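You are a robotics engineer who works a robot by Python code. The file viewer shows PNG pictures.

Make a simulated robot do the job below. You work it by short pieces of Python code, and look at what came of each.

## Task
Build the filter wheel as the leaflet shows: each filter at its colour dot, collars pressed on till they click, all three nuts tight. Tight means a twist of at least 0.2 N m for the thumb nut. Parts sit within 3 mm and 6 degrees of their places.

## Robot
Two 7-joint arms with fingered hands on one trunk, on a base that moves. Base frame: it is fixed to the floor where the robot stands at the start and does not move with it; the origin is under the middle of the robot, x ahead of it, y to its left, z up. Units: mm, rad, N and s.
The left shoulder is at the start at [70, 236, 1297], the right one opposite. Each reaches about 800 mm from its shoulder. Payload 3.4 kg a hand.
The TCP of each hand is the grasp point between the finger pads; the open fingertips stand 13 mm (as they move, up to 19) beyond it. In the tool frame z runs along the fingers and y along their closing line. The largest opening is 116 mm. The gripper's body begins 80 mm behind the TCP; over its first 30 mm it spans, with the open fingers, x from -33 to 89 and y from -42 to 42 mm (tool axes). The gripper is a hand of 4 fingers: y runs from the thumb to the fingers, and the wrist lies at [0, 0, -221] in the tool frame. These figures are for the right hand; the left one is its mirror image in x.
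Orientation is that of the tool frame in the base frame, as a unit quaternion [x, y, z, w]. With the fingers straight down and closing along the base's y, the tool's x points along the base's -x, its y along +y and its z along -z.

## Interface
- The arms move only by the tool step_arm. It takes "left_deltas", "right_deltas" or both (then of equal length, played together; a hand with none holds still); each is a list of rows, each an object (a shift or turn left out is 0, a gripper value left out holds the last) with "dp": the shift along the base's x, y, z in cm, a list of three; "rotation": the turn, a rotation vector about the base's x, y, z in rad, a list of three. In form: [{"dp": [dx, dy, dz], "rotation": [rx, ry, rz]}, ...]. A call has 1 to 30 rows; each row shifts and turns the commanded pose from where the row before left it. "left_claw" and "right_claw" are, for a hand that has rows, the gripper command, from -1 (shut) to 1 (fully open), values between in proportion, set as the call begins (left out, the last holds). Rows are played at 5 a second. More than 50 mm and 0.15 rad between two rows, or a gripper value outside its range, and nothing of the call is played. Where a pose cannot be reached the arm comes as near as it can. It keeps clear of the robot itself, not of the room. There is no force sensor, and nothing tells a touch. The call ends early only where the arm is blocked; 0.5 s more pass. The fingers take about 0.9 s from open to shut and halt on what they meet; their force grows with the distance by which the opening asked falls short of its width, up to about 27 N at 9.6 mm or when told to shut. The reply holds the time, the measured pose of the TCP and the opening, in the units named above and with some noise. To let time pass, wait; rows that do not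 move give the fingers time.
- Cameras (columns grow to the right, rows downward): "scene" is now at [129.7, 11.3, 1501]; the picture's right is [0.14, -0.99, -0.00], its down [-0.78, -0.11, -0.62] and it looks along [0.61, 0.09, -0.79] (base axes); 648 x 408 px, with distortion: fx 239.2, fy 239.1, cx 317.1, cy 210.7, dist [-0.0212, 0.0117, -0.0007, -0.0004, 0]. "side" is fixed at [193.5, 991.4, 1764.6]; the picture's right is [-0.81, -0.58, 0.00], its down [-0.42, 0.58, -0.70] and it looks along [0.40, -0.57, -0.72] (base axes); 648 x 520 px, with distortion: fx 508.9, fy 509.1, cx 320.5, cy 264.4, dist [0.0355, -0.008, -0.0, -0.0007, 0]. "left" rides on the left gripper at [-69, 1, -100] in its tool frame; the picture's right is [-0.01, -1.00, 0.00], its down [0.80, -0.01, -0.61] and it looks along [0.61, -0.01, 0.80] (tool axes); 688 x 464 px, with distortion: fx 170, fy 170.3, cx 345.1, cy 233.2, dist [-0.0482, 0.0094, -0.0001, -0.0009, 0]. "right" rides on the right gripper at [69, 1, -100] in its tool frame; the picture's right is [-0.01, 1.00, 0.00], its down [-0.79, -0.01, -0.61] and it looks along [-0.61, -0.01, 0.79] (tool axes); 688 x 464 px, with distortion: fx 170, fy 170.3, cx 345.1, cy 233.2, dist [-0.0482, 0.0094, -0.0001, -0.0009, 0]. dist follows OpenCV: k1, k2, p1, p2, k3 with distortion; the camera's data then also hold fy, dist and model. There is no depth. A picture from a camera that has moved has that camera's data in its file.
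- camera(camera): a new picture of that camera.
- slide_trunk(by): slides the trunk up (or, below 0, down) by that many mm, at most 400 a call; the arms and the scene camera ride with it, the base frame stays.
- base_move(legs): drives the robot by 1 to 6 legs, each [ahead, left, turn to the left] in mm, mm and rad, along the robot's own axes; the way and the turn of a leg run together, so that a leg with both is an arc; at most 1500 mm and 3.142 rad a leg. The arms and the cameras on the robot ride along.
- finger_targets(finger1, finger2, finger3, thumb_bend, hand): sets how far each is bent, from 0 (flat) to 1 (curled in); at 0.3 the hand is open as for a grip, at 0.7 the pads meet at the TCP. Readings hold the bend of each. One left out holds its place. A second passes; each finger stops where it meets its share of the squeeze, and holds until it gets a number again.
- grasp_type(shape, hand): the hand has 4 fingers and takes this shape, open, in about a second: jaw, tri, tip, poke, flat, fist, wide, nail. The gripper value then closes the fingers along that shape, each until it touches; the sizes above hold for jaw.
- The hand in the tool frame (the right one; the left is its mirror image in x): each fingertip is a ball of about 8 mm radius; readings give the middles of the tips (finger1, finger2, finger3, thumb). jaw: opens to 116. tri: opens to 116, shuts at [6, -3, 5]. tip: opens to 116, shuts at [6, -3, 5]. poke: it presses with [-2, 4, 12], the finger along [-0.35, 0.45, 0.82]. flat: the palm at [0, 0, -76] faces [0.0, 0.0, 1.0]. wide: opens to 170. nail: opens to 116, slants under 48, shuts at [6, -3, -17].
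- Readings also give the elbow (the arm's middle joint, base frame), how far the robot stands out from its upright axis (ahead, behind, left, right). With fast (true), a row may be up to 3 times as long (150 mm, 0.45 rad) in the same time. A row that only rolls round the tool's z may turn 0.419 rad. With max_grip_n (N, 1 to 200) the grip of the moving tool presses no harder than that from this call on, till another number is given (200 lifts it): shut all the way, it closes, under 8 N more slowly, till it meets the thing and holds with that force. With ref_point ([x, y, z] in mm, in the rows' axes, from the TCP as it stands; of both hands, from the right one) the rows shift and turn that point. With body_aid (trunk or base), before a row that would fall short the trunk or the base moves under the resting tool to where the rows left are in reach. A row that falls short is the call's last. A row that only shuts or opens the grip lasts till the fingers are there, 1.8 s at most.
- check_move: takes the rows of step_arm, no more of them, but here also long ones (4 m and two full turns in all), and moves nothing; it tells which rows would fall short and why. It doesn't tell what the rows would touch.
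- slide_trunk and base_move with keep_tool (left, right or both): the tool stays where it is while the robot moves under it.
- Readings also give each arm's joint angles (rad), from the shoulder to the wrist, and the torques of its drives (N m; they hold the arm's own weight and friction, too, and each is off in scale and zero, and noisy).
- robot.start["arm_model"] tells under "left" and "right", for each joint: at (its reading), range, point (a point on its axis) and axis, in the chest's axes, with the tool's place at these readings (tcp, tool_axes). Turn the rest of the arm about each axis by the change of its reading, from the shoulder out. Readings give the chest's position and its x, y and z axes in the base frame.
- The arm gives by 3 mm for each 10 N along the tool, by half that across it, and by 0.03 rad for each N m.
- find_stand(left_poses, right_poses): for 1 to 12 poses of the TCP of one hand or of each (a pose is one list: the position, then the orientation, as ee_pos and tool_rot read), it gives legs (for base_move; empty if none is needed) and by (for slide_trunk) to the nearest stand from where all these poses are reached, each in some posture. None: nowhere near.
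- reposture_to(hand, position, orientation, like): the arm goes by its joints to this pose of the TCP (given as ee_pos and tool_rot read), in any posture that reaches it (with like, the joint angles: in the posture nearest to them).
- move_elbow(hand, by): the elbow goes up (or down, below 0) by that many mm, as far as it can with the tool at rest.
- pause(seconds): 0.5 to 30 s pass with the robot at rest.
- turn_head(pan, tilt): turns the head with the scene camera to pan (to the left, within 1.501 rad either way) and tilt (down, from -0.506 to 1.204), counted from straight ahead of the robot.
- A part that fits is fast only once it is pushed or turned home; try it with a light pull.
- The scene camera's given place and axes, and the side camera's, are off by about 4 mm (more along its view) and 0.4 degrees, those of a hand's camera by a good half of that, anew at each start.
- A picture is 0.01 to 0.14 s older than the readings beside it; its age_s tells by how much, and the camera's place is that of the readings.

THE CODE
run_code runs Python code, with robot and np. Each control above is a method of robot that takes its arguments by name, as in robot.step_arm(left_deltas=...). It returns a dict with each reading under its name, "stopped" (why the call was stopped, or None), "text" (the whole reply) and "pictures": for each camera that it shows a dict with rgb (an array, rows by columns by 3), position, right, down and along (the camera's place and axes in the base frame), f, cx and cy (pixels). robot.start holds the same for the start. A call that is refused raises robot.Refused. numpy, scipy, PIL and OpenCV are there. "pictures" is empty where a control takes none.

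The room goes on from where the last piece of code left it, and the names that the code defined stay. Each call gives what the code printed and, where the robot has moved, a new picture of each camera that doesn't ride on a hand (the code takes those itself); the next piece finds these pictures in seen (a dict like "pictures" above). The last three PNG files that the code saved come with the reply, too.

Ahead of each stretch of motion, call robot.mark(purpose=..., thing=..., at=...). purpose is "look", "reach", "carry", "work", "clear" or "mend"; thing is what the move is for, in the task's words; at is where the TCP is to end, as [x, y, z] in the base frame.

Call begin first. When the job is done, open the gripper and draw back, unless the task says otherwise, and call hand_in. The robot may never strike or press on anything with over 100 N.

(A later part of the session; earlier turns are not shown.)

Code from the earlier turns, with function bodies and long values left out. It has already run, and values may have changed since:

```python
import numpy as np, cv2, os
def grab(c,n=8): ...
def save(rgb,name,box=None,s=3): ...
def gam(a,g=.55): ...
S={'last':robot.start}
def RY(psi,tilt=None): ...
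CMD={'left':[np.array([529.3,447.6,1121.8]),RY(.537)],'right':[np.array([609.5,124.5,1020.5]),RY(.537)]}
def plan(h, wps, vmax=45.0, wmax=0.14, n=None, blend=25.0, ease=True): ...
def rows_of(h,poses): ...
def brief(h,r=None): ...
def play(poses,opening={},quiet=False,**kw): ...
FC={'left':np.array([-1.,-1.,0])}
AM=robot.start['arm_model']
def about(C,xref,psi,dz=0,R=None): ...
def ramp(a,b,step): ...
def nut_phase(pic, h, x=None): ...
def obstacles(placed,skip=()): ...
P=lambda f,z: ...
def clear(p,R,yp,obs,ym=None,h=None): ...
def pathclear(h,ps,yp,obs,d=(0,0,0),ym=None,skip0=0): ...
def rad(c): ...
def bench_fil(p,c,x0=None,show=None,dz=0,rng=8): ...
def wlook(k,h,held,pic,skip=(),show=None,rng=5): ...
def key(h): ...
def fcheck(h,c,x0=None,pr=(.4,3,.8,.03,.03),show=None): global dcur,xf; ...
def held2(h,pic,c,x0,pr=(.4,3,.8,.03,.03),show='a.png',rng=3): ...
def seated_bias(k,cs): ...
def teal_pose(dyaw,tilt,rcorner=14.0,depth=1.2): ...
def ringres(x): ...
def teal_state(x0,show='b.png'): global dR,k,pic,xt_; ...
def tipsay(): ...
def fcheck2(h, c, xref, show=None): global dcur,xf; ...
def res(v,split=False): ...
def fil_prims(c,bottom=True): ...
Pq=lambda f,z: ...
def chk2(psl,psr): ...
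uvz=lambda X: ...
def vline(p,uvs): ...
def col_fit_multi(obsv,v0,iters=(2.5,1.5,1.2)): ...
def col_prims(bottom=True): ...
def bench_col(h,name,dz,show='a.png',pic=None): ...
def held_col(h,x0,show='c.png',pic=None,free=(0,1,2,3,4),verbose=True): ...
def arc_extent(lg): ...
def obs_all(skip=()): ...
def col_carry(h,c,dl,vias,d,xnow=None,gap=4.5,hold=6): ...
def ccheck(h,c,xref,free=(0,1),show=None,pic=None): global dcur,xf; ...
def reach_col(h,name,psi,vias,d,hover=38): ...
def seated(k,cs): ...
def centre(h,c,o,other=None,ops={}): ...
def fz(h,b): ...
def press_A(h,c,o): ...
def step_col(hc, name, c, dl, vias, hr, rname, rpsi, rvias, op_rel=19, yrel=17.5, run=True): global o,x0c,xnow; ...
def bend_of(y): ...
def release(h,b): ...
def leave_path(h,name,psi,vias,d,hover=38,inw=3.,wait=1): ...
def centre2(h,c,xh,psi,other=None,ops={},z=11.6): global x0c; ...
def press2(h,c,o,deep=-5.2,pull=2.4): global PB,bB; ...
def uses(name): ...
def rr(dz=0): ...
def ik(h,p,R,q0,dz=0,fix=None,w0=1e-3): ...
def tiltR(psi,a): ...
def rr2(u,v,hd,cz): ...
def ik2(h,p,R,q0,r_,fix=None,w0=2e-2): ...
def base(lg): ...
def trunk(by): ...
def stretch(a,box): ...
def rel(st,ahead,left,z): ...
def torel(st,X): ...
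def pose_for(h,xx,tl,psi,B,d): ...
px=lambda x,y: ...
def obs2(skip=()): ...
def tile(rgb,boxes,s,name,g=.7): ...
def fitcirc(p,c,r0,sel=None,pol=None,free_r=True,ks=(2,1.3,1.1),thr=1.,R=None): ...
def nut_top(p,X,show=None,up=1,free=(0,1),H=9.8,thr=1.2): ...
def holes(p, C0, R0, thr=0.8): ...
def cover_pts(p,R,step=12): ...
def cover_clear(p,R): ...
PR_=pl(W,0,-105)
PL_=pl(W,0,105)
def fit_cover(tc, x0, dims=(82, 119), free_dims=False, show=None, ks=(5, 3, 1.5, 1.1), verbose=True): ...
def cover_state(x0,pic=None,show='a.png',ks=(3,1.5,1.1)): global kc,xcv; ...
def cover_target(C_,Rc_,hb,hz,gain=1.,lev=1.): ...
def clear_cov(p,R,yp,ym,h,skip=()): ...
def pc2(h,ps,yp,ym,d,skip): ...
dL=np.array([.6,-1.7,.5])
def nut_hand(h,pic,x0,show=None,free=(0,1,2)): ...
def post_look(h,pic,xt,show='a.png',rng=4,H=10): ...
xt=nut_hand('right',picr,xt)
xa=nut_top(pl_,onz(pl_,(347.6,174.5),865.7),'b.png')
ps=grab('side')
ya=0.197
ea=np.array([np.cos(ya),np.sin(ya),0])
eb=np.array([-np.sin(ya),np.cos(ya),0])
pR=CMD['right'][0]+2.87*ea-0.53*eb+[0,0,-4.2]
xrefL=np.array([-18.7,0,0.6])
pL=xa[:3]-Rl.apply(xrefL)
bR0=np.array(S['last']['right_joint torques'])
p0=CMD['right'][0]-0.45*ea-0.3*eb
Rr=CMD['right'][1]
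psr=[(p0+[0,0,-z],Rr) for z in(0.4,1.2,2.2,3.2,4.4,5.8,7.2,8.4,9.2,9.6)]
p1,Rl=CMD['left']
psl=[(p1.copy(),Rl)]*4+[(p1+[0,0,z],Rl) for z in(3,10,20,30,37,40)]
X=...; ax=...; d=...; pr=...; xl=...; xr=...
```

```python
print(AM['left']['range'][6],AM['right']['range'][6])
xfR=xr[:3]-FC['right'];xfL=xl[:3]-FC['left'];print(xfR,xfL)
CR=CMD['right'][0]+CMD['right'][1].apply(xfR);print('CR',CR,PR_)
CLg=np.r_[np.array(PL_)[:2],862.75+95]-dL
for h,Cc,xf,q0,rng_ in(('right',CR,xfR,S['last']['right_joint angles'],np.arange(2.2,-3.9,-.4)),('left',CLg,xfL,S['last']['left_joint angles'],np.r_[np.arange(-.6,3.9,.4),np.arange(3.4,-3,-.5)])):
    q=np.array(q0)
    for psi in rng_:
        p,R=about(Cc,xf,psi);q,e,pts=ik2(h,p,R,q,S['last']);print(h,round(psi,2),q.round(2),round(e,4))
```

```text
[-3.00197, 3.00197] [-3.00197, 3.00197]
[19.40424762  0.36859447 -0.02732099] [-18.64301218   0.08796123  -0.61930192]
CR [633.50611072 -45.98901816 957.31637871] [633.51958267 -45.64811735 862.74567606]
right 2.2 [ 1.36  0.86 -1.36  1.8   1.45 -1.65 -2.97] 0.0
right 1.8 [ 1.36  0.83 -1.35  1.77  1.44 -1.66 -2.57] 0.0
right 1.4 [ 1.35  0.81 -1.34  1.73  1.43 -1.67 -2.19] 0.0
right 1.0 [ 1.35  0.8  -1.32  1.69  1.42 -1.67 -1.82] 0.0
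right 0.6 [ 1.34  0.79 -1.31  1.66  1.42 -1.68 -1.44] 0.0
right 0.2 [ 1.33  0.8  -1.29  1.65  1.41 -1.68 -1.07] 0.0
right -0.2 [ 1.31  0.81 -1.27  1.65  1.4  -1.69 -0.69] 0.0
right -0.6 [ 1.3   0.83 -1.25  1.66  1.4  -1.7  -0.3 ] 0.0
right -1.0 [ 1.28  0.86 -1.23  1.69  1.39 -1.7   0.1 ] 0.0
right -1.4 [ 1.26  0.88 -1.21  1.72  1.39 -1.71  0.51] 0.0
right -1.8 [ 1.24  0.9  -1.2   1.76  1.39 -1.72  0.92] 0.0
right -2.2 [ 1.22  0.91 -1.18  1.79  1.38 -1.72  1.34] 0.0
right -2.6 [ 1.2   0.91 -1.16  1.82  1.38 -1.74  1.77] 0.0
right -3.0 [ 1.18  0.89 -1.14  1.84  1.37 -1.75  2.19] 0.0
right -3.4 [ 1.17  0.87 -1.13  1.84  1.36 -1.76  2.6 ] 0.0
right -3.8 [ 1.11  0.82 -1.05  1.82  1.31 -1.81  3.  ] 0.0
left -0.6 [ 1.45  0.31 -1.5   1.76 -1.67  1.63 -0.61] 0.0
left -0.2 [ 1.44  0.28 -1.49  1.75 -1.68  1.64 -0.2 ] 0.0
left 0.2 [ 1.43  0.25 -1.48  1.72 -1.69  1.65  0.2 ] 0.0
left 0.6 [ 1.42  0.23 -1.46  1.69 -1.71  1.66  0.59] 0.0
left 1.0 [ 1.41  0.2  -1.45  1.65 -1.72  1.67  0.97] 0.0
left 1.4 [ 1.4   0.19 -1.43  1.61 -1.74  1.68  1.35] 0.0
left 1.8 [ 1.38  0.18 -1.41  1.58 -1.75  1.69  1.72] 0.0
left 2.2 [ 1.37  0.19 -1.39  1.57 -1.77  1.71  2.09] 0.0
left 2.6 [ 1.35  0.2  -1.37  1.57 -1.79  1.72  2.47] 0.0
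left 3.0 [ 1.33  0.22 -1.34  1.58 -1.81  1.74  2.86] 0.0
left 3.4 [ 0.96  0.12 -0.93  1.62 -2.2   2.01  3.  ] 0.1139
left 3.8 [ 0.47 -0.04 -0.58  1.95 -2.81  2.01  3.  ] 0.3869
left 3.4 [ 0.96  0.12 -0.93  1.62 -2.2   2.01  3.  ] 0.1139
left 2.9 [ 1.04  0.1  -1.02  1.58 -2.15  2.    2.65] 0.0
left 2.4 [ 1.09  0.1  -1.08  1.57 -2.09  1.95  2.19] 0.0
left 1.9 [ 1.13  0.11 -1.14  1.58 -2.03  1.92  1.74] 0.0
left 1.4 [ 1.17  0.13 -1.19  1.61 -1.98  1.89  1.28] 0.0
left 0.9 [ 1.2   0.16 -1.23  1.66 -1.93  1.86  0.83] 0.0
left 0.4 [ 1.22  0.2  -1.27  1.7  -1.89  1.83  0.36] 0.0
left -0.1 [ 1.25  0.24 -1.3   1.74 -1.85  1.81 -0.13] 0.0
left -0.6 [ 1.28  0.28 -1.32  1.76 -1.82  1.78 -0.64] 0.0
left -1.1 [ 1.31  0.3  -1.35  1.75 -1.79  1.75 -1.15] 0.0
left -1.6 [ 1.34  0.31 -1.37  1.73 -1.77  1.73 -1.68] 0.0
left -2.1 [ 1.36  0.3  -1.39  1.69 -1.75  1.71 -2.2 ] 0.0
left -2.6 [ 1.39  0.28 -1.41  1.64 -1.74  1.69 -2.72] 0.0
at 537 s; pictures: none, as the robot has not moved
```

```python
C0=CMD['left'][0]+CMD['left'][1].apply(xfL)
Cg=np.r_[np.array(PL_)[:2],862.75+14.1+95]-dL
zz=[12,35,58,72,80]
psl=[about(C0+[0,0,z],xfL,-0.64+a) for z,a in zip(zz,(0,0,0,.08,.25))]
qq=np.linspace(-0.39,3.0,14)[1:];qq=list(qq[:-1])+[2.92,3.0]
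n=len(qq)
for i,q in enumerate(qq):
    f=min((i+1)/(n-2),1);f=f*f*(3-2*f)
    zf=np.clip((i+1-6)/(n-6),0,1);zf=zf*zf*(3-2*zf)
    Cc=np.r_[C0[:2]+(Cg-C0)[:2]*f,C0[2]+82+(Cg[2]-C0[2]-82)*zf];psl.append(about(Cc,xfL,q))
print(len(psl),C0,Cg);print(pc2('left',psl,7,18,dL,('nutA','nutR')))
p0,Rr=CMD['right'];psr=[(p0+[0,0,-z],Rr) for z in(.5,1.2,1.8,2.1)]
n=len(psl);psr=psr+[psr[-1]]*(n-len(psr))
t=robot.check_move(left_deltas=rows_of('left',psl),right_deltas=rows_of('right',psr))['text'];print(t[:600])
```

```text
19 [597.44405871 229.57218439 906.91930192] [591.86026005 161.9987982  971.35      ]
[(13.0, 'cover'), (21.1, 'cover'), (31.7, 'cover'), (40.4, 'cover'), (45.3, 'studL'), (46.0, 'studL'), (43.7, 'studL'), (41.1, 'studL'), (32.3, 'studL'), (24.3, 'studL'), (21.7, 'studL'), (21.7, 'studL'), (23.1, 'studL'), (19.5, 'studL'), (16.1, 'studL'), (14.3, 'studL'), (13.0, 'studL'), (11.6, 'studL'), (11.1, 'studL')]
every row is in reach
left fingertips at the last pose, as now bent (base frame): [[587.0, 144.0, 966.0], [626.0, 149.0, 970.0], [629.0, 163.0, 970.0], [592.0, 179.0, 966.0]]
right fingertips at the last pose, as now bent (base frame): [[615.0, -52.0, 952.0], [613.0, -13.0, 956.0], [626.0, -9.0, 955.0], [648.0, -41.0, 952.0]]
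at 537 s; pictures: scene, side
```

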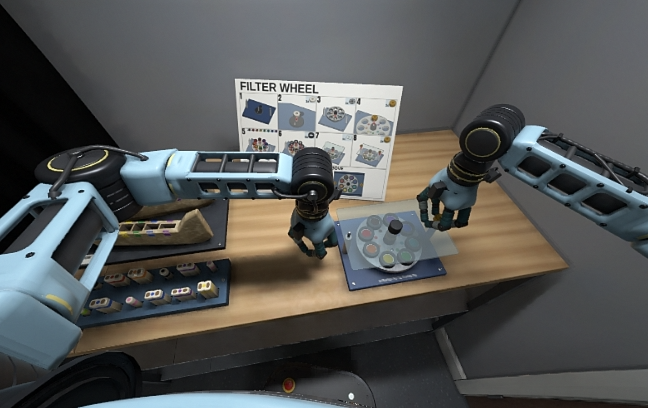

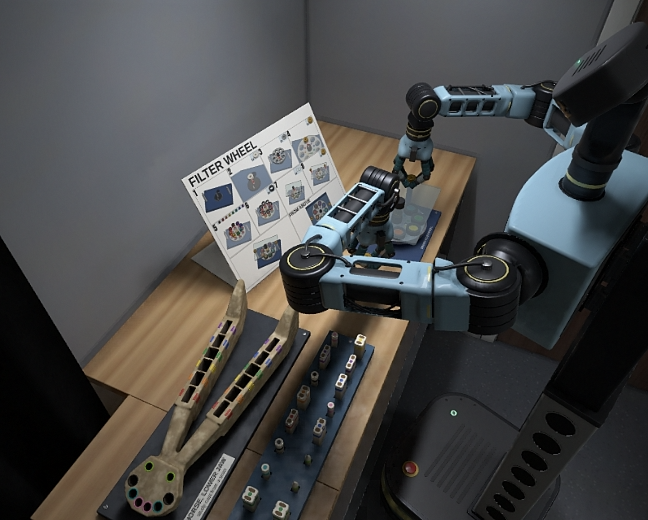

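```python
robot.mark(purpose='carry',thing='thumb nut to the left post',at=[float(v) for v in psl[-1][0]])
play({'left':psl,'right':psr},fast=True)
print('R force',fz('right',bR0))
pr=grab('right');xr=nut_hand('right',pr,xt,show=None)
k,X,ax,d=post_look('right',pr,xr,show=None)
pl_=grab('left');xl=nut_hand('left',pl_,xl);print(xl,nut_phase(pl_,'left',xl))
k,X,ax,d=post_look('left',pl_,xl)
save(gam(pl_['rgb'],.6),'b.png',box=(300,140,390,240),s=12)
```

```text
left t 541.9 pos [609.1 157.7 969.9] err [-1.2 -1.8 -0.8] rerr [-0.006  0.002 -0.005] yaw 2.995 open 19.9 
  q [1.436, 0.241, -1.422, 1.613, -1.698, 1.686, 2.894] tq [13.47, -1.07, 5.67, 0.4, 0.04, 0.02, 0.05] 
  elbow [547.0, 455.0, 1160.1] tips [[-18.7, 18.9, 4.3], [19.5, 6.6, -0.4], [19.3, -7.5, -0.4], [-19.2, -16.7, 4.5]] [0.63, 0.72, 0.72, 0.63]
right t 541.9 pos [625.1 -27.1 956.2] err [-2.5  0.4  1. ] rerr [0.003 0.    0.002] yaw 1.902 open 18.0 
  q [1.358, 0.859, -1.349, 1.808, 1.449, -1.66, -2.658] tq [10.28, 0.48, 6.65, -0.18, -0.39, 0.17, -0.14] 
  elbow [392.1, -226.3, 1156.7] tips [[19.2, 18.2, 3.7], [-18.9, 6.9, 0.1], [-19.3, -6.3, 0.8], [18.7, -18.0, 4.7]] [0.64, 0.71, 0.72, 0.63]
R force [-1.1513298   1.29827495 -1.0768037 ]
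fit [16.554  0.704  1.141  0.     0.   ] sd [0.111 0.048 0.215] n [49, 31, 26] med px 0.187
r105 n [ 0.0797 -0.2075 -0.1453  0.0014  0.0002 -0.0006] sd [0.7018 0.8539 0.3444 0.0031 0.0035 0.0019] pts 97 rms 0.144
 tool in plate [ -2.75 -86.    93.75] true-cmd [-0.48 -0.04  1.3 ] rot [ 0.0001 -0.0003  0.002 ]
==> nut top [  -0.18 -105.08   93.5 ] bottom [  -0.17 -105.08   79.4 ]
fit [-19.557  -0.828  -0.046   0.      0.   ] sd [0.091 0.045 0.205] n [43, 31, 22] med px 0.158
[-19.55679174  -0.82756142  -0.04620091   0.           0.        ] [(4.7, 0.29), (2.7, 0.22)]
l105 n [-0.6624  0.804   0.586   0.0015  0.0017  0.0001] sd [0.5082 0.3611 0.396  0.0021 0.0024 0.0014] pts 79 rms 0.16
{'pLa': (6, -0.43), 'pLb': (5, 0.22), 'pRa': (18, 0.06), 'pRb': (12, -0.03), 'postL': (7, -0.07), 'rim': (31, 0.05)}
 tool in plate [ 18.02  98.99 108.22] true-cmd [ 0.98 -1.53  0.24] rot [-0.0024  0.0026 -0.0032]
==> nut top [  0.48 105.04 108.31] bottom [  0.44 105.02  94.21]
at 542 s; pictures: scene, side, a.png, b.png
```

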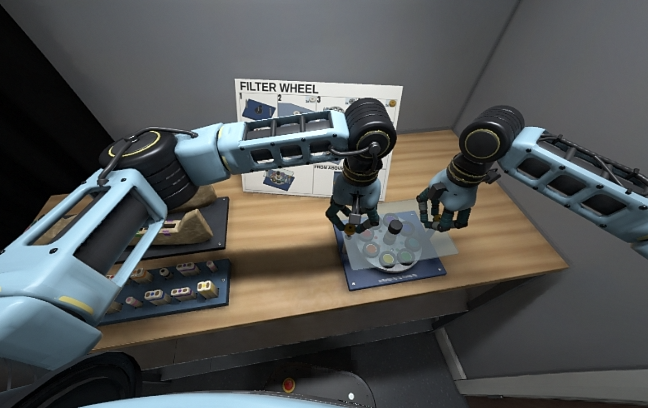

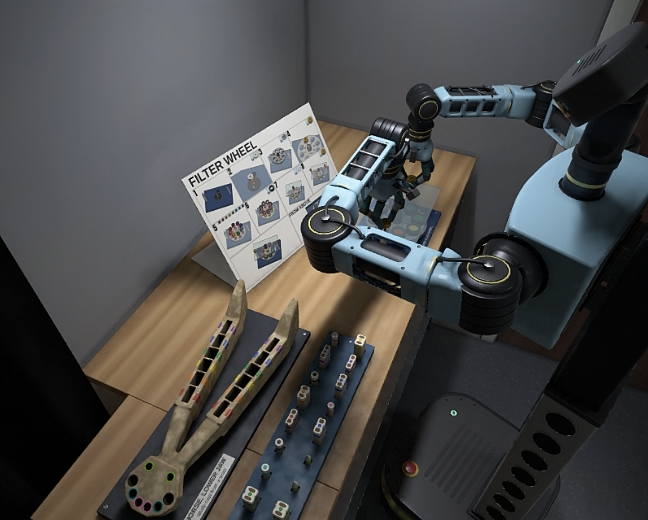

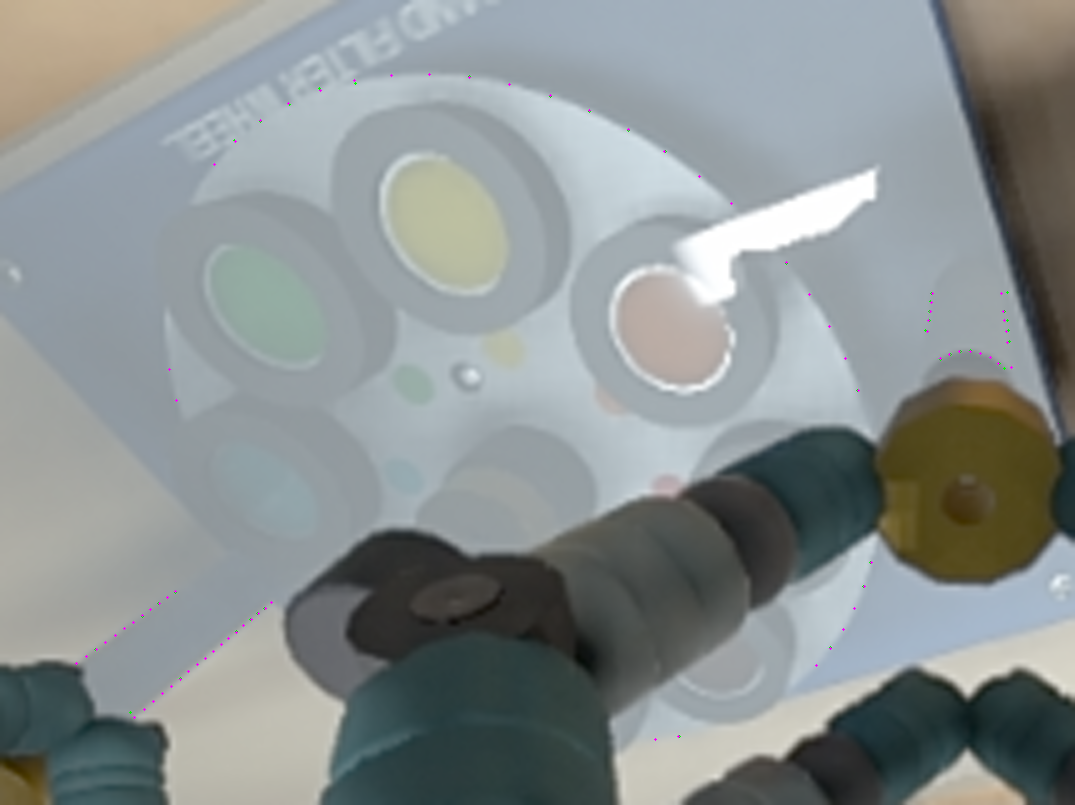

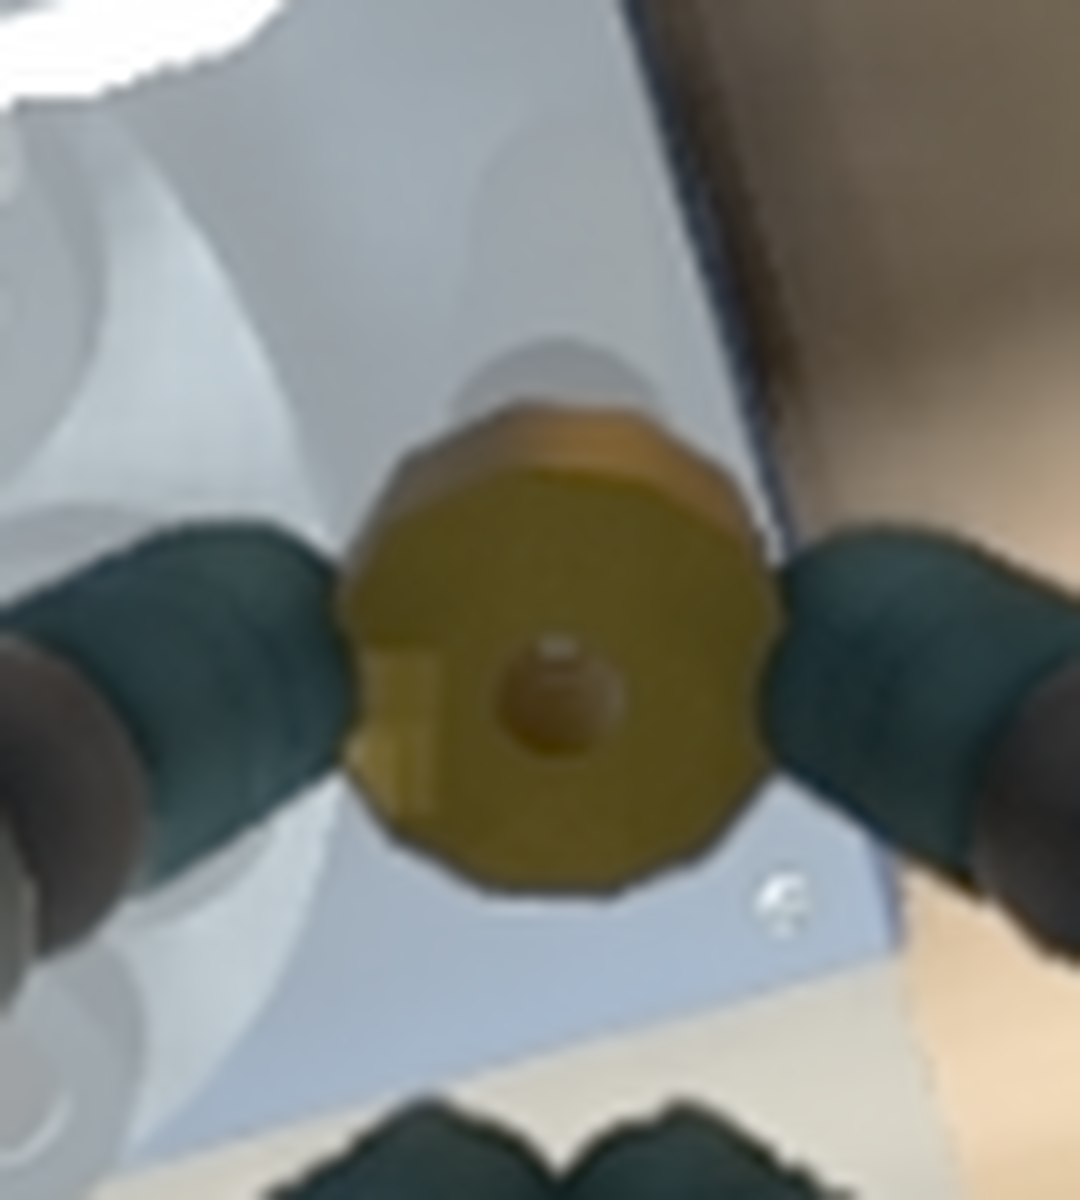

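```python
bL0=np.array(S['last']['left_joint torques'])
p0=CMD['left'][0]-0.35*ea;Rl=CMD['left'][1]
psl=[(p0+[0,0,-z],Rl) for z in(0.8,2.2,3.4,4.6,6,7.8,9.8,11.8,13.4,14.3,14.6)]
p1,Rr=CMD['right'];psr=[(p1+[0,0,-z],Rr) for z in(.3,.7,1.1,1.3)]
robot.mark(purpose='carry',thing='thumb nut onto the left stud',at=[float(v) for v in psl[-1][0]])
play({'left':psl,'right':psr})
print('R force',fz('right',bR0),'L force',fz('left',bL0))
pr=grab('right');xr=nut_hand('right',pr,xr,show=None)
k,X,ax,d=post_look('right',pr,xr,show=None)
pl_=grab('left');xl=nut_hand('left',pl_,xl);print(xl,nut_phase(pl_,'left',xl))
k,X,ax,d=post_look('left',pl_,xl,show=None)
save(gam(pl_['rgb'],.6),'b.png',box=(300,140,390,240),s=10);save(gam(pr['rgb'],.6),'c.png',box=(300,140,390,240),s=10)
```

```text
left t 544.2 pos [608.7 157.9 957.2] err [-1.3 -1.5  1.1] rerr [-0.006  0.002 -0.005] yaw 2.995 open 18.5 
  q [1.415, 0.243, -1.442, 1.613, -1.719, 1.662, 2.892] tq [12.54, 0.28, 4.9, 0.86, 0.02, 0.38, 0.0] 
  elbow [542.5, 458.4, 1153.4] tips [[-18.7, 18.9, 4.3], [19.5, 6.6, -0.4], [19.3, -7.5, -0.4], [-19.2, -16.7, 4.5]] [0.63, 0.72, 0.72, 0.63]
right t 544.2 pos [625.  -27.4 955.7] err [-2.6  0.1  1.8] rerr [-0.    -0.     0.002] yaw 1.902 open 18.1 
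  q [1.358, 0.86, -1.349, 1.81, 1.447, -1.658, -2.658] tq [9.34, 1.53, 5.43, -0.38, -0.48, -0.14, -0.15] 
  elbow [394.5, -229.7, 1155.2] tips [[19.2, 17.4, 4.0], [-18.9, 6.9, 0.1], [-19.3, -6.3, 0.8], [18.7, -18.0, 4.7]] [0.64, 0.71, 0.72, 0.63]
R force [-2.23154499  0.21535621 -3.50347838] L force [ 0.41061301  1.6208281  -1.82385712]
fit [16.206  0.588  0.882  0.     0.   ] sd [0.103 0.047 0.203] n [45, 31, 26] med px 0.158
r106 n [-0.01   -0.2936 -0.2792  0.0008  0.0005 -0.0003] sd [0.6968 0.8489 0.351  0.0031 0.0035 0.0019] pts 96 rms 0.136
 tool in plate [ -2.84 -86.32  93.38] true-cmd [-0.5  -0.38  2.23] rot [ 0.0001 -0.0013  0.0028]
==> nut top [  -0.18 -105.04   93.4 ] bottom [  -0.17 -105.04   79.3 ]
fit [-19.464  -0.936   0.277   0.      0.   ] sd [0.091 0.043 0.197] n [46, 31, 21] med px 0.143
[-19.46385541  -0.93594813   0.27715449   0.           0.        ] [(3.8, 0.29), (3.3, 0.19)]
l106 n [-0.4473  0.2403 -0.281  -0.0001  0.0007 -0.001 ] sd [0.5525 0.6773 0.4863 0.0036 0.0028 0.0017] pts 66 rms 0.136
 tool in plate [17.66 99.07 94.2 ] true-cmd [ 0.95 -1.45  0.81] rot [-0.005  0.001 -0.003]
==> nut top [  0.24 105.19  93.93] bottom [  0.21 105.12  79.83]
at 544 s; pictures: scene, side, b.png, c.png
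```

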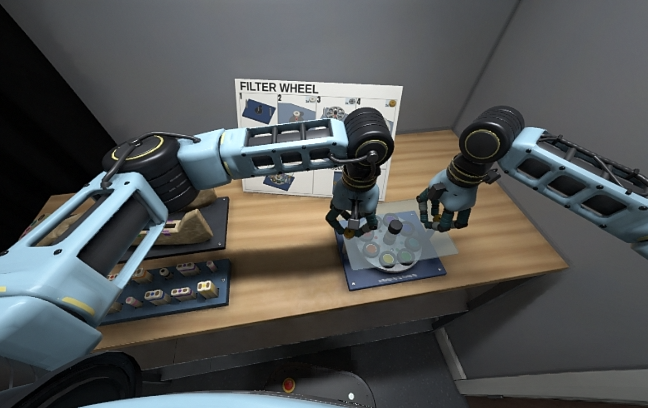

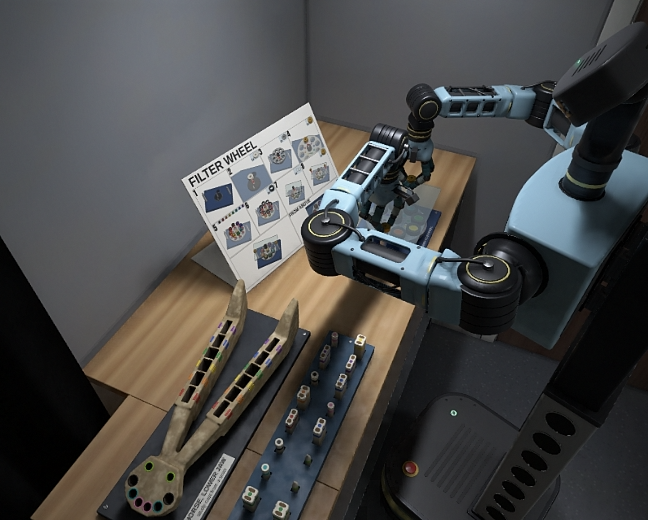

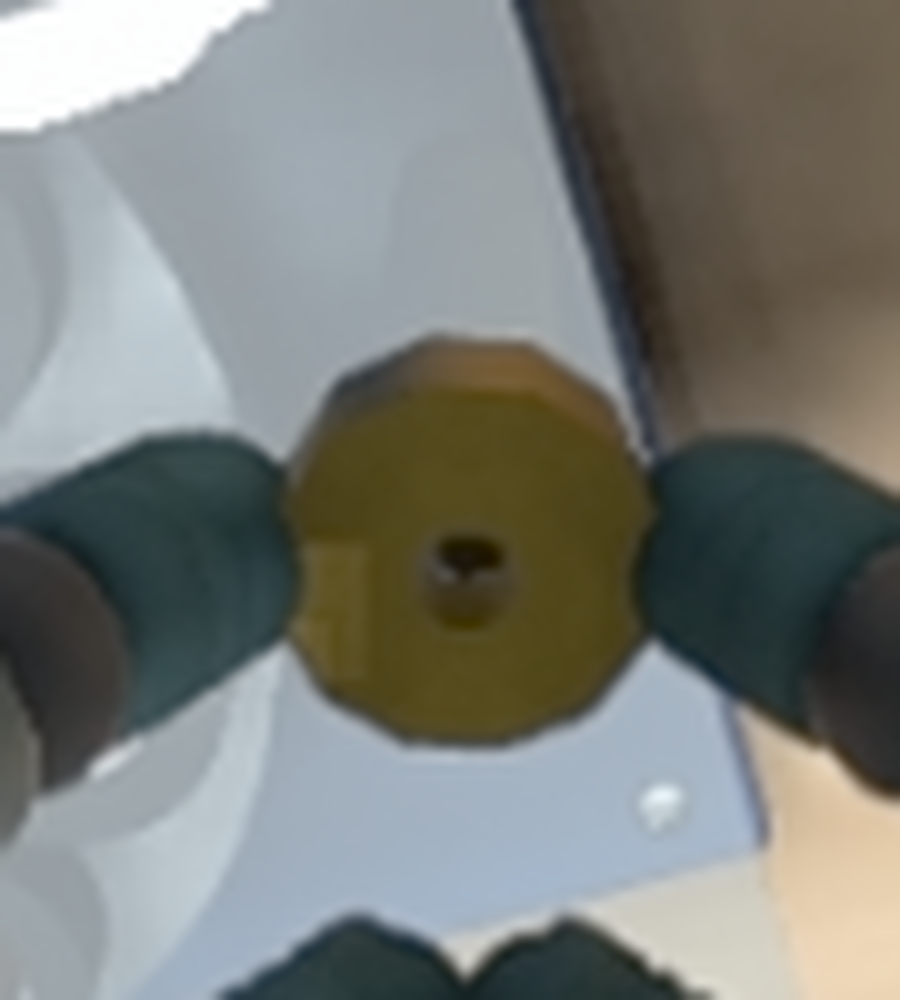

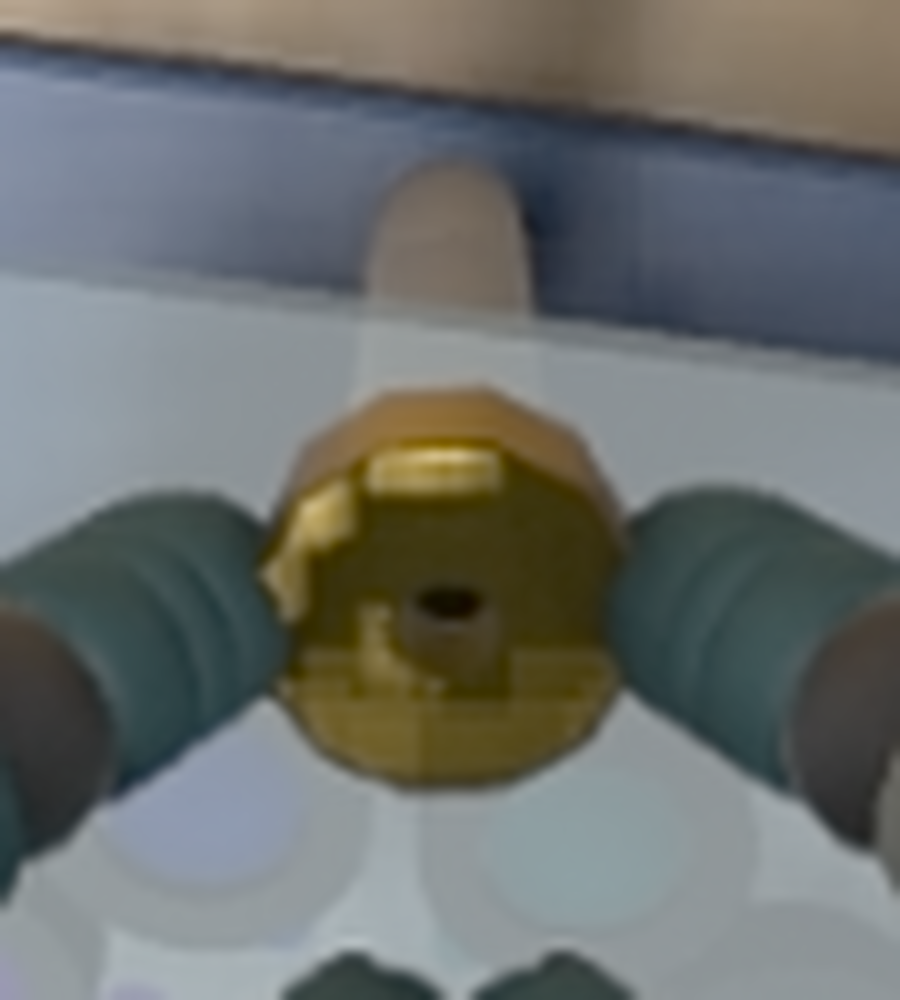

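```python
XF={'right':np.r_[(xr[:3]-FC['right'])[:2],0],'left':np.r_[(xl[:3]-FC['left'])[:2],0]}
CC={h_:CMD[h_][0]+CMD[h_][1].apply(XF[h_]) for h_ in XF}
print(XF,CC,np.array(PR_)[:2]-[-.5,-.38],np.array(PL_)[:2]-[.95,-1.45])
QB={'left':3.0,'right':2.1};QE={'left':-2.76,'right':-3.66}
def orbit(h,qa,qb,dz0,dz1,step,n=None):
    if n is None: qq=ramp(qa,qb,step)
    else:
        w=np.ones(n);w[0]=.55;w[-1]=.45;qq=qa+(qb-qa)*np.cumsum(w)/w.sum()
    return [about(CC[h],XF[h],q,dz0+(dz1-dz0)*(q-qa)/(qb-qa)) for q in qq]
psl=[about(CC['left'],XF['left'],3.0,-.6)]+orbit('left',3.0,-2.76,-.6,-1.5,.3,21)
psr=[about(CC['right'],XF['right'],1.9,0)]+orbit('right',1.9,-3.66,0,-.6,.3,21)
print(chk2(psl,psr))
print(min(pc2('left',psl,7,18,np.array([.9,-1.5,.5]),('nutA','nutR','studL'))),min(pc2('right',psr,18,7,np.array([-.5,-.4,1.4]),('nutA','nutR','studR'))))
```

```text
{'right': array([18.90579139, -0.11216868,  0.        ]), 'left': array([-18.46385541,   0.06405187,   0.        ])} {'right': array([633.79991122, -45.36190327, 953.88905773]), 'left': array([591.69776763, 161.9286808 , 956.13069808])} [634.01958267 -45.26811735] [591.51026005 161.7487982 ]
every row is in reach
left fingertips at the last pose, as now bent (base frame): [[596.0, 145.0, 951.0], [627.0, 169.0, 955.0], [622.0, 182.0, 955.0], [583.0, 177.0, 951.0]]
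right fingertips at the last pose, as now bent (base frame): [[624.0, -61.0, 950.0], [596.0, -34.0, 955.0], [602.0, -23.0, 953.0], [640.0, -30.0, 949.0]]
True
(4.1, 'cover') (3.6, 'cover')
at 544 s; pictures: scene, side
```

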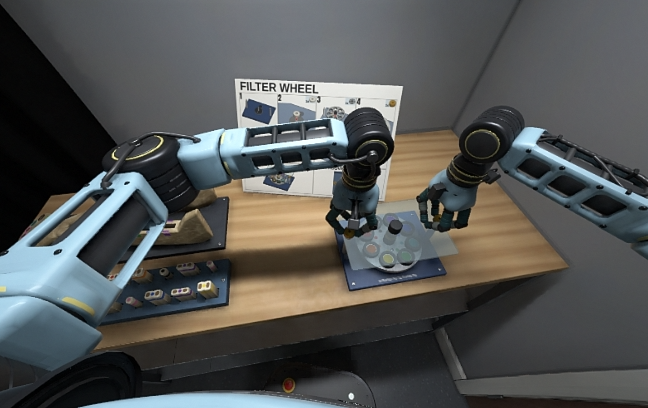

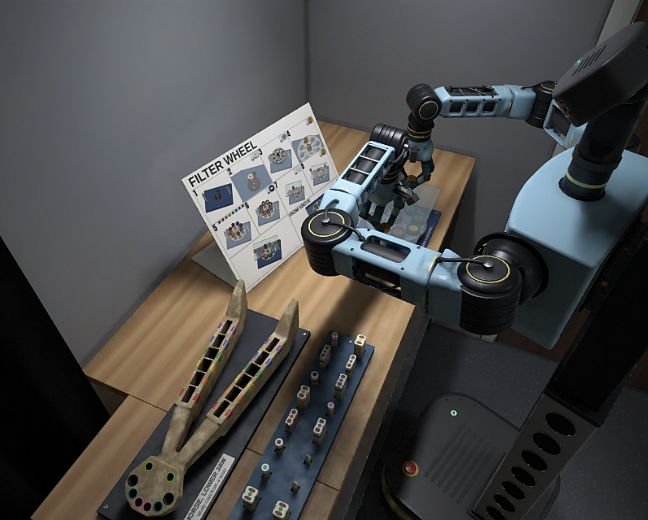

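```python
robot.mark(purpose='work',thing='screw down both thumb nuts',at=[float(v) for v in psl[-1][0]])
play({'left':psl,'right':psr},fast=True)
def nutlook(show=True):
    global xr,xl,pr,pl_
    pr=grab('right');xr=nut_hand('right',pr,xr);print('  phase R',nut_phase(pr,'right',xr))
    try: post_look('right',pr,xr,show=None)
    except Exception as e: print('R',e)
    pl_=grab('left');xl=nut_hand('left',pl_,xl);print('  phase L',nut_phase(pl_,'left',xl))
    try: post_look('left',pl_,xl,show=None)
    except Exception as e: print('L',e)
    a=np.hstack([gam(pl_['rgb'],.6)[140:240,295:395],gam(pr['rgb'],.6)[140:240,295:395]]);save(a,'b.png',s=7)
nutlook()
```

```text
left t 549.3 pos [607.7 168.3 955.1] err [-1.1 -0.6  0.5] rerr [-0.003 -0.007 -0.001] yaw -2.761 open 17.9 
  q [1.527, 0.284, -1.569, 1.655, -1.621, 1.559, -2.848] tq [13.59, -0.32, 5.14, 0.35, 0.03, 0.48, -0.08] 
  elbow [548.9, 472.5, 1177.2] tips [[-18.7, 18.9, 4.3], [19.5, 6.6, -0.4], [19.3, -7.5, -0.4], [-19.2, -16.7, 4.5]] [0.63, 0.72, 0.72, 0.63]
right t 549.3 pos [614.2 -37.6 954.8] err [-3.1 -1.5  1.5] rerr [-0.     0.006 -0.002] yaw 2.622 open 18.1 
  q [1.162, 0.864, -1.122, 1.852, 1.351, -1.766, 2.883] tq [9.2, 3.02, 6.16, -0.24, -0.62, 0.01, -0.04] 
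  elbow [382.6, -229.9, 1125.4] tips [[19.2, 17.4, 4.0], [-18.6, 8.1, 1.0], [-18.1, -7.2, 1.0], [18.8, -17.9, 3.5]] [0.64, 0.72, 0.72, 0.63]
fit [16.284  0.045  0.498  0.     0.   ] sd [0.107 0.047 0.209] n [45, 32, 28] med px 0.195
  phase R [(-6.0, 0.25), (-8.5, 0.19)]
r107 n [-1.1162  2.1998 -0.7509  0.006   0.0066  0.0013] sd [0.6287 0.6545 0.5535 0.0042 0.003  0.002 ] pts 82 rms 0.16
 tool in plate [-15.07 -92.47  93.3 ] true-cmd [-1.03 -0.21  2.76] rot [-0.0096  0.0024  0.0025]
==> nut top [  -0.28 -104.38   93.75] bottom [  -0.34 -104.51   79.65]
fit [-19.886  -0.702   0.128   0.      0.   ] sd [0.091 0.045 0.197] n [44, 31, 23] med px 0.148
  phase L [(1.2, 0.27), (5.0, 0.15)]
l107 n [-1.0438 -1.2812  0.292  -0.0019 -0.0006 -0.005 ] sd [0.5986 0.8269 0.5825 0.0014 0.0029 0.0037] pts 110 rms 0.239
 tool in plate [ 17.07 112.75  91.34] true-cmd [-1.12  2.37 -0.55] rot [-0.0076 -0.0079  0.0033]
==> nut top [ -1.42 108.92  91.13] bottom [ -1.34 108.79  77.03]
at 549 s; pictures: scene, side, b.png
```

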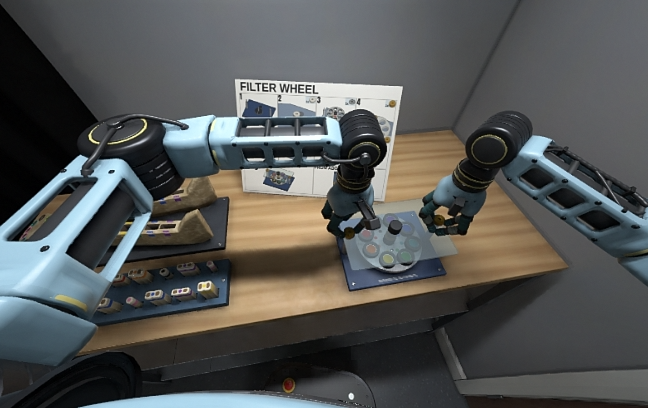

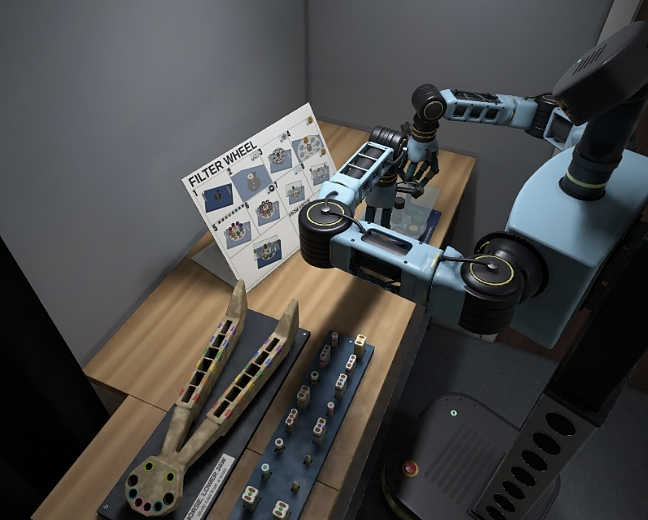

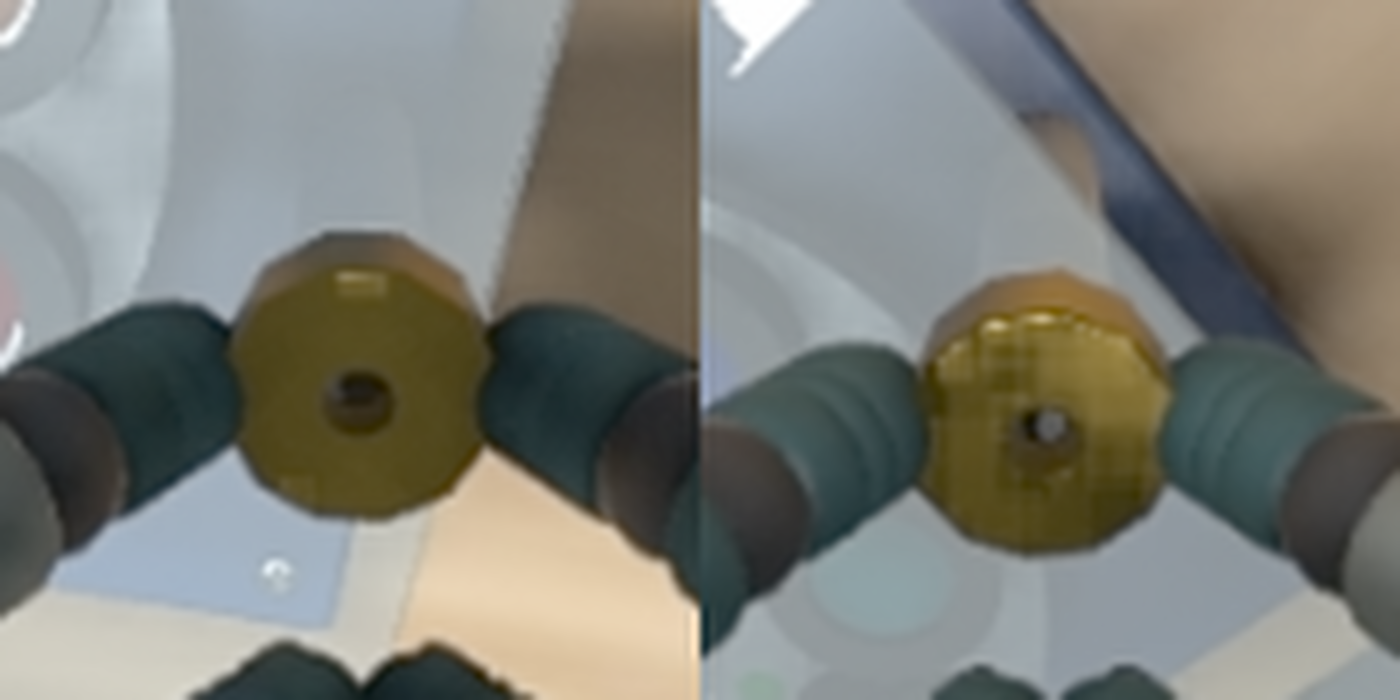

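```python
DZ={'left':-1.5,'right':-.6};PS={'left':-2.76,'right':-3.66}
def back(dz=None,qb=None,hands=('left','right')):
    dz=dz or DZ;qb=qb or QB;ps={}
    n=max(len(ramp(PS[h_],qb[h_],.42)) for h_ in hands)
    for h_ in hands: ps[h_]=[tuple(CMD[h_])]+orbit(h_,PS[h_],qb[h_],DZ[h_],dz[h_],.42,n)
    r=play(ps,{h_:35 for h_ in hands},True,fast=True)
    for h_ in hands: PS[h_]=qb[h_];DZ[h_]=dz[h_];brief(h_)
    return r
def nutcmd():
    for h_,x_ in(('left',xl),('right',xr)):
        X_=CMD[h_][0]+CMD[h_][1].apply(x_[:3]-FC[h_]);print(h_,'nut top cmd',X_.round(2),'minus CC',(X_-CC[h_]).round(2))
back()
nutlook();nutcmd()
```

```text
left t 554.0 pos [609.9 158.6 954.7] err [-0.1 -0.8  0.1] rerr [-0.002  0.    -0.005] yaw 2.995 open 35.0 
  q [1.424, 0.243, -1.463, 1.609, -1.71, 1.644, 2.892] tq [12.9, -1.11, 5.42, 0.43, 0.01, -0.05, 0.03] 
  elbow [545.7, 458.0, 1157.2] tips [[-18.9, 25.5, 5.1], [18.7, 24.7, 4.4], [19.5, -26.2, 4.6], [-18.9, -25.2, 5.1]] [0.58, 0.58, 0.58, 0.58]
right t 554.0 pos [621.7 -29.7 954.7] err [-2.5 -0.6  1.4] rerr [0.004 0.007 0.002] yaw 2.102 open 35.8 
  q [1.337, 0.869, -1.34, 1.819, 1.44, -1.656, -2.857] tq [10.44, 0.11, 6.37, 0.05, 0.06, 0.05, -0.16] 
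  elbow [390.0, -228.3, 1156.5] tips [[19.2, 26.6, 4.2], [-19.2, 26.0, 5.5], [-18.6, -25.2, 4.8], [17.8, -25.8, 5.4]] [0.58, 0.58, 0.58, 0.58]
fit [15.966  1.215 -0.099  0.     0.   ] sd [0.099 0.039 0.193] n [51, 31, 27] med px 0.181
  phase R [(-6.6, 0.26), (-7.9, 0.22)]
r108 n [ 0.506   0.2467 -0.085   0.0036 -0.0011 -0.0011] sd [0.6011 0.7391 0.3243 0.0028 0.003  0.0018] pts 96 rms 0.129
 tool in plate [ -5.72 -87.07  91.35] true-cmd [ 0.25 -0.08  0.81] rot [ 0.0016  0.0021 -0.0011]
==> nut top [  -0.13 -104.89   92.31] bottom [  -0.16 -104.86   78.21]
fit [-20.108  -0.977  -0.548   0.      0.   ] sd [0.087 0.04  0.185] n [52, 32, 21] med px 0.139
  phase L [(1.5, 0.24), (2.5, 0.19)]
l108 n [-0.4477  1.5917 -0.0313  0.0006 -0.0034  0.0021] sd [0.6301 0.8609 0.5962 0.003  0.003  0.0027] pts 59 rms 0.254
 tool in plate [ 18.63 102.25  92.16] true-cmd [1.29 1.86 0.27] rot [-0.0046  0.0033 -0.0084]
==> nut top [  0.66 108.73  92.76] bottom [  0.6  108.67  78.66]
left nut top cmd [591.07 162.06 955.18] minus CC [-0.63  0.13 -0.95]
right nut top cmd [633.14 -45.47 954.29] minus CC [-0.66 -0.11  0.4 ]
at 554 s; pictures: scene, side, b.png
```

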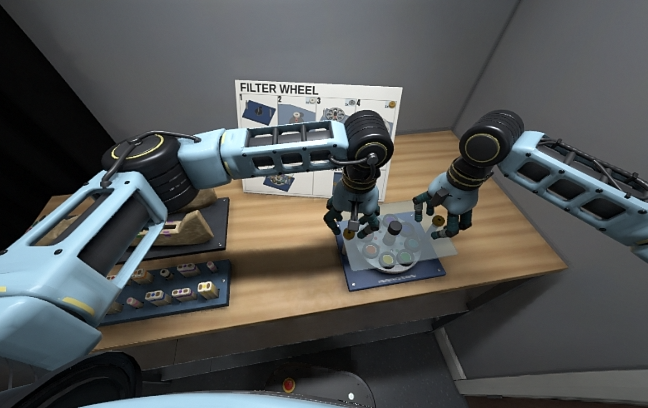

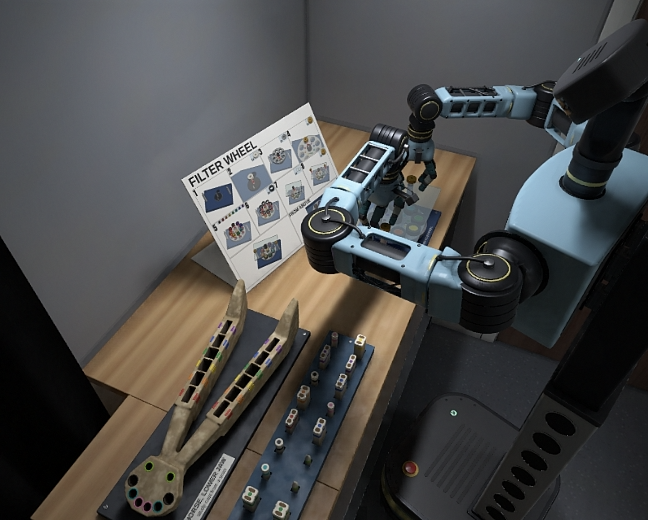

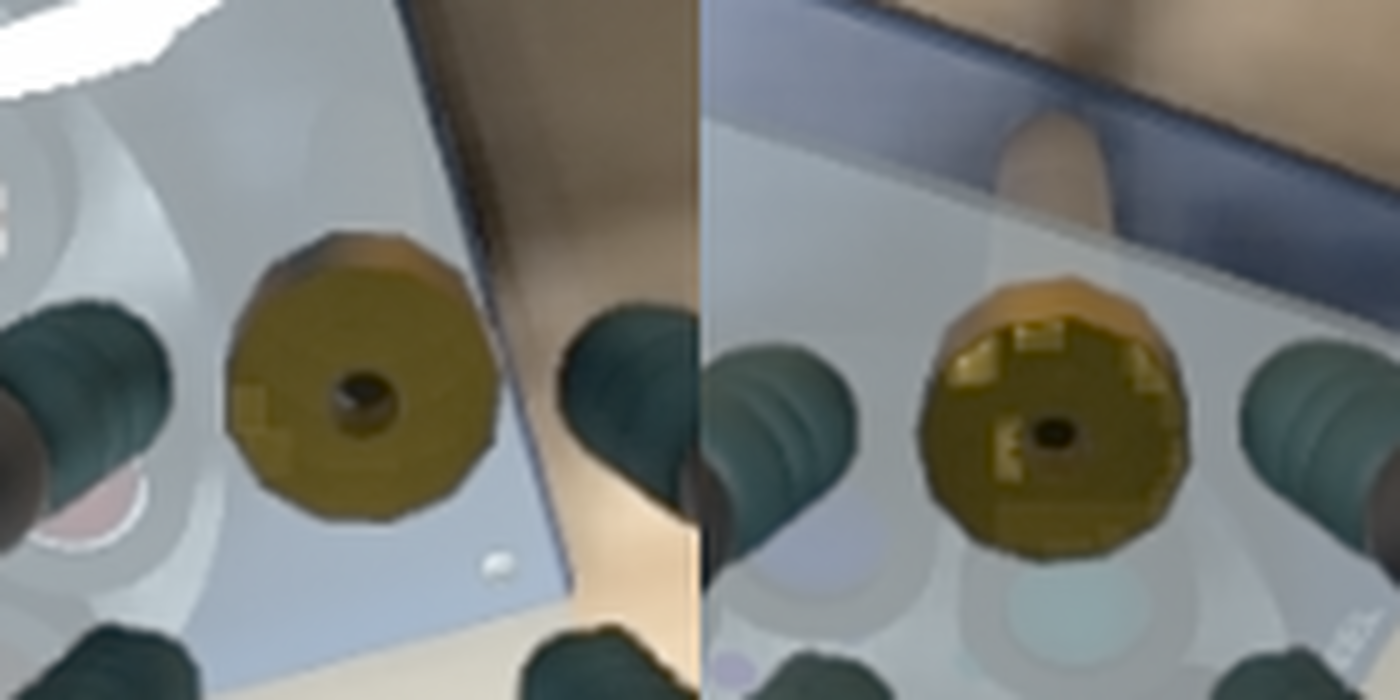

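```python
def turn(dz0,qe=None,hands=('left','right'),grip=9,op=15,hold=3,step=.3):
    qe=qe or QE;ps={};n=max(len(ramp(PS[h_],qe[h_],step)) for h_ in hands);dz1={}
    for h_ in hands:
        dz1[h_]=dz0[h_]-(PS[h_]-qe[h_])/(2*np.pi)
        ps[h_]=[about(CC[h_],XF[h_],PS[h_],dz0[h_])]*hold+orbit(h_,PS[h_],qe[h_],dz0[h_],dz1[h_],step,n)
    r=play(ps,{h_:op for h_ in hands},True,fast=True,max_grip_n=grip)
    for h_ in hands: PS[h_]=qe[h_];DZ[h_]=dz1[h_];brief(h_)
    return r
def nutonly():
    global xr,xl,pr,pl_
    pr=grab('right');xr=nut_hand('right',pr,xr);print('  phase R',nut_phase(pr,'right',xr))
    pl_=grab('left');xl=nut_hand('left',pl_,xl);print('  phase L',nut_phase(pl_,'left',xl))
    return np.hstack([gam(pl_['rgb'],.6)[140:240,295:395],gam(pr['rgb'],.6)[140:240,295:395]])
robot.mark(purpose='work',thing='screw down both thumb nuts',at=[float(v) for v in CMD['left'][0]])
turn({'left':-1.0,'right':-.1})
a=nutonly();save(a,'a.png',s=7)
back({'left':-1.5,'right':-.5})
nutlook();nutcmd()
```

```text
left t 560.1 pos [607.9 166.5 954.2] err [-0.9 -2.4 -0. ] rerr [ 0.001 -0.004 -0.007] yaw -2.767 open 18.0 
  q [1.527, 0.278, -1.576, 1.646, -1.62, 1.557, -2.855] tq [14.3, -0.96, 6.72, 0.17, -0.1, -0.45, -0.01] 
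  elbow [549.5, 468.6, 1180.2] tips [[-18.4, 18.3, 3.6], [18.5, 5.8, 1.0], [19.5, -6.6, 1.0], [-18.4, -17.2, 3.5]] [0.63, 0.72, 0.71, 0.63]
right t 560.1 pos [616.  -37.  953.3] err [-1.3 -0.9  0.4] rerr [0.002 0.008 0.001] yaw 2.624 open 18.4 
  q [1.166, 0.867, -1.134, 1.848, 1.356, -1.756, 2.88] tq [11.24, 1.38, 6.93, 0.33, -0.49, 0.31, -0.06] 
  elbow [384.4, -231.7, 1129.4] tips [[19.6, 16.8, 4.2], [-18.4, 6.1, 0.4], [-19.3, -6.8, -0.2], [17.5, -17.7, 4.6]] [0.64, 0.72, 0.71, 0.63]
fit [16.227  1.57  -0.413  0.     0.   ] sd [0.131 0.042 0.246] n [50, 23, 27] med px 0.345
  phase R [(2.9, 0.14), (-13.0, 0.24)]
fit [-20.037  -0.872   0.562   0.      0.   ] sd [0.092 0.045 0.199] n [43, 31, 24] med px 0.152
  phase L [(-6.6, 0.32), (-6.4, 0.18)]
left t 564.8 pos [608.  158.7 953.8] err [-2.  -0.7 -0.8] rerr [-0.002  0.002 -0.005] yaw 2.995 open 35.4 
  q [1.426, 0.243, -1.463, 1.609, -1.709, 1.646, 2.896] tq [12.94, -0.28, 5.75, 1.03, -0.06, 0.04, 0.04] 
  elbow [548.3, 459.6, 1159.6] tips [[-18.7, 26.2, 3.2], [19.2, 24.8, 5.0], [18.9, -24.7, 4.7], [-19.1, -26.7, 4.4]] [0.58, 0.58, 0.58, 0.57]
right t 564.8 pos [622.3 -30.7 955.6] err [-1.9 -1.6  2.2] rerr [ 0.005  0.004 -0.001] yaw 2.099 open 35.0 
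  q [1.354, 0.874, -1.356, 1.82, 1.452, -1.649, -2.859] tq [9.66, 0.33, 6.32, 0.19, -0.07, 0.17, -0.13] 
  elbow [390.1, -230.3, 1158.3] tips [[19.3, 24.5, 4.9], [-18.6, 24.3, 4.8], [-18.2, -26.2, 5.4], [18.5, -25.9, 4.5]] [0.58, 0.58, 0.58, 0.58]
fit [15.201  0.349  1.553  0.     0.   ] sd [0.095 0.038 0.187] n [50, 31, 26] med px 0.142
  phase R [(11.3, 0.26), (12.0, 0.18)]
r109 n [ 0.093  -0.1082 -0.1845  0.003  -0.0018  0.    ] sd [0.6353 0.7458 0.3364 0.0028 0.0031 0.0018] pts 97 rms 0.138
 tool in plate [ -6.23 -88.25  92.33] true-cmd [-0.02 -1.34  1.69] rot [ 0.0033  0.0024 -0.0001]
==> nut top [  -0.06 -105.05   91.6 ] bottom [  -0.08 -105.     77.5 ]
fit [-19.977  -1.053   0.353   0.      0.   ] sd [0.089 0.043 0.199] n [51, 31, 22] med px 0.164
  phase L [(-4.4, 0.24), (-5.8, 0.21)]
l109 n [-0.1772  0.7018  0.7047  0.0001 -0.001  -0.0013] sd [0.4437 0.4973 0.4202 0.0022 0.0023 0.0014] pts 94 rms 0.156
 tool in plate [17.91 98.94 92.63] true-cmd [ 1.22 -1.52  0.74] rot [-0.0039  0.0033 -0.0017]
==> nut top [  0.04 105.32  92.33] bottom [ -0.02 105.28  78.23]
left nut top cmd [591.21 162.12 954.28] minus CC [-0.49  0.19 -1.85]
right nut top cmd [633.5  -44.37 952.74] minus CC [-0.3   0.99 -1.15]
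at 565 s; pictures: scene, side, a.png, b.png
```

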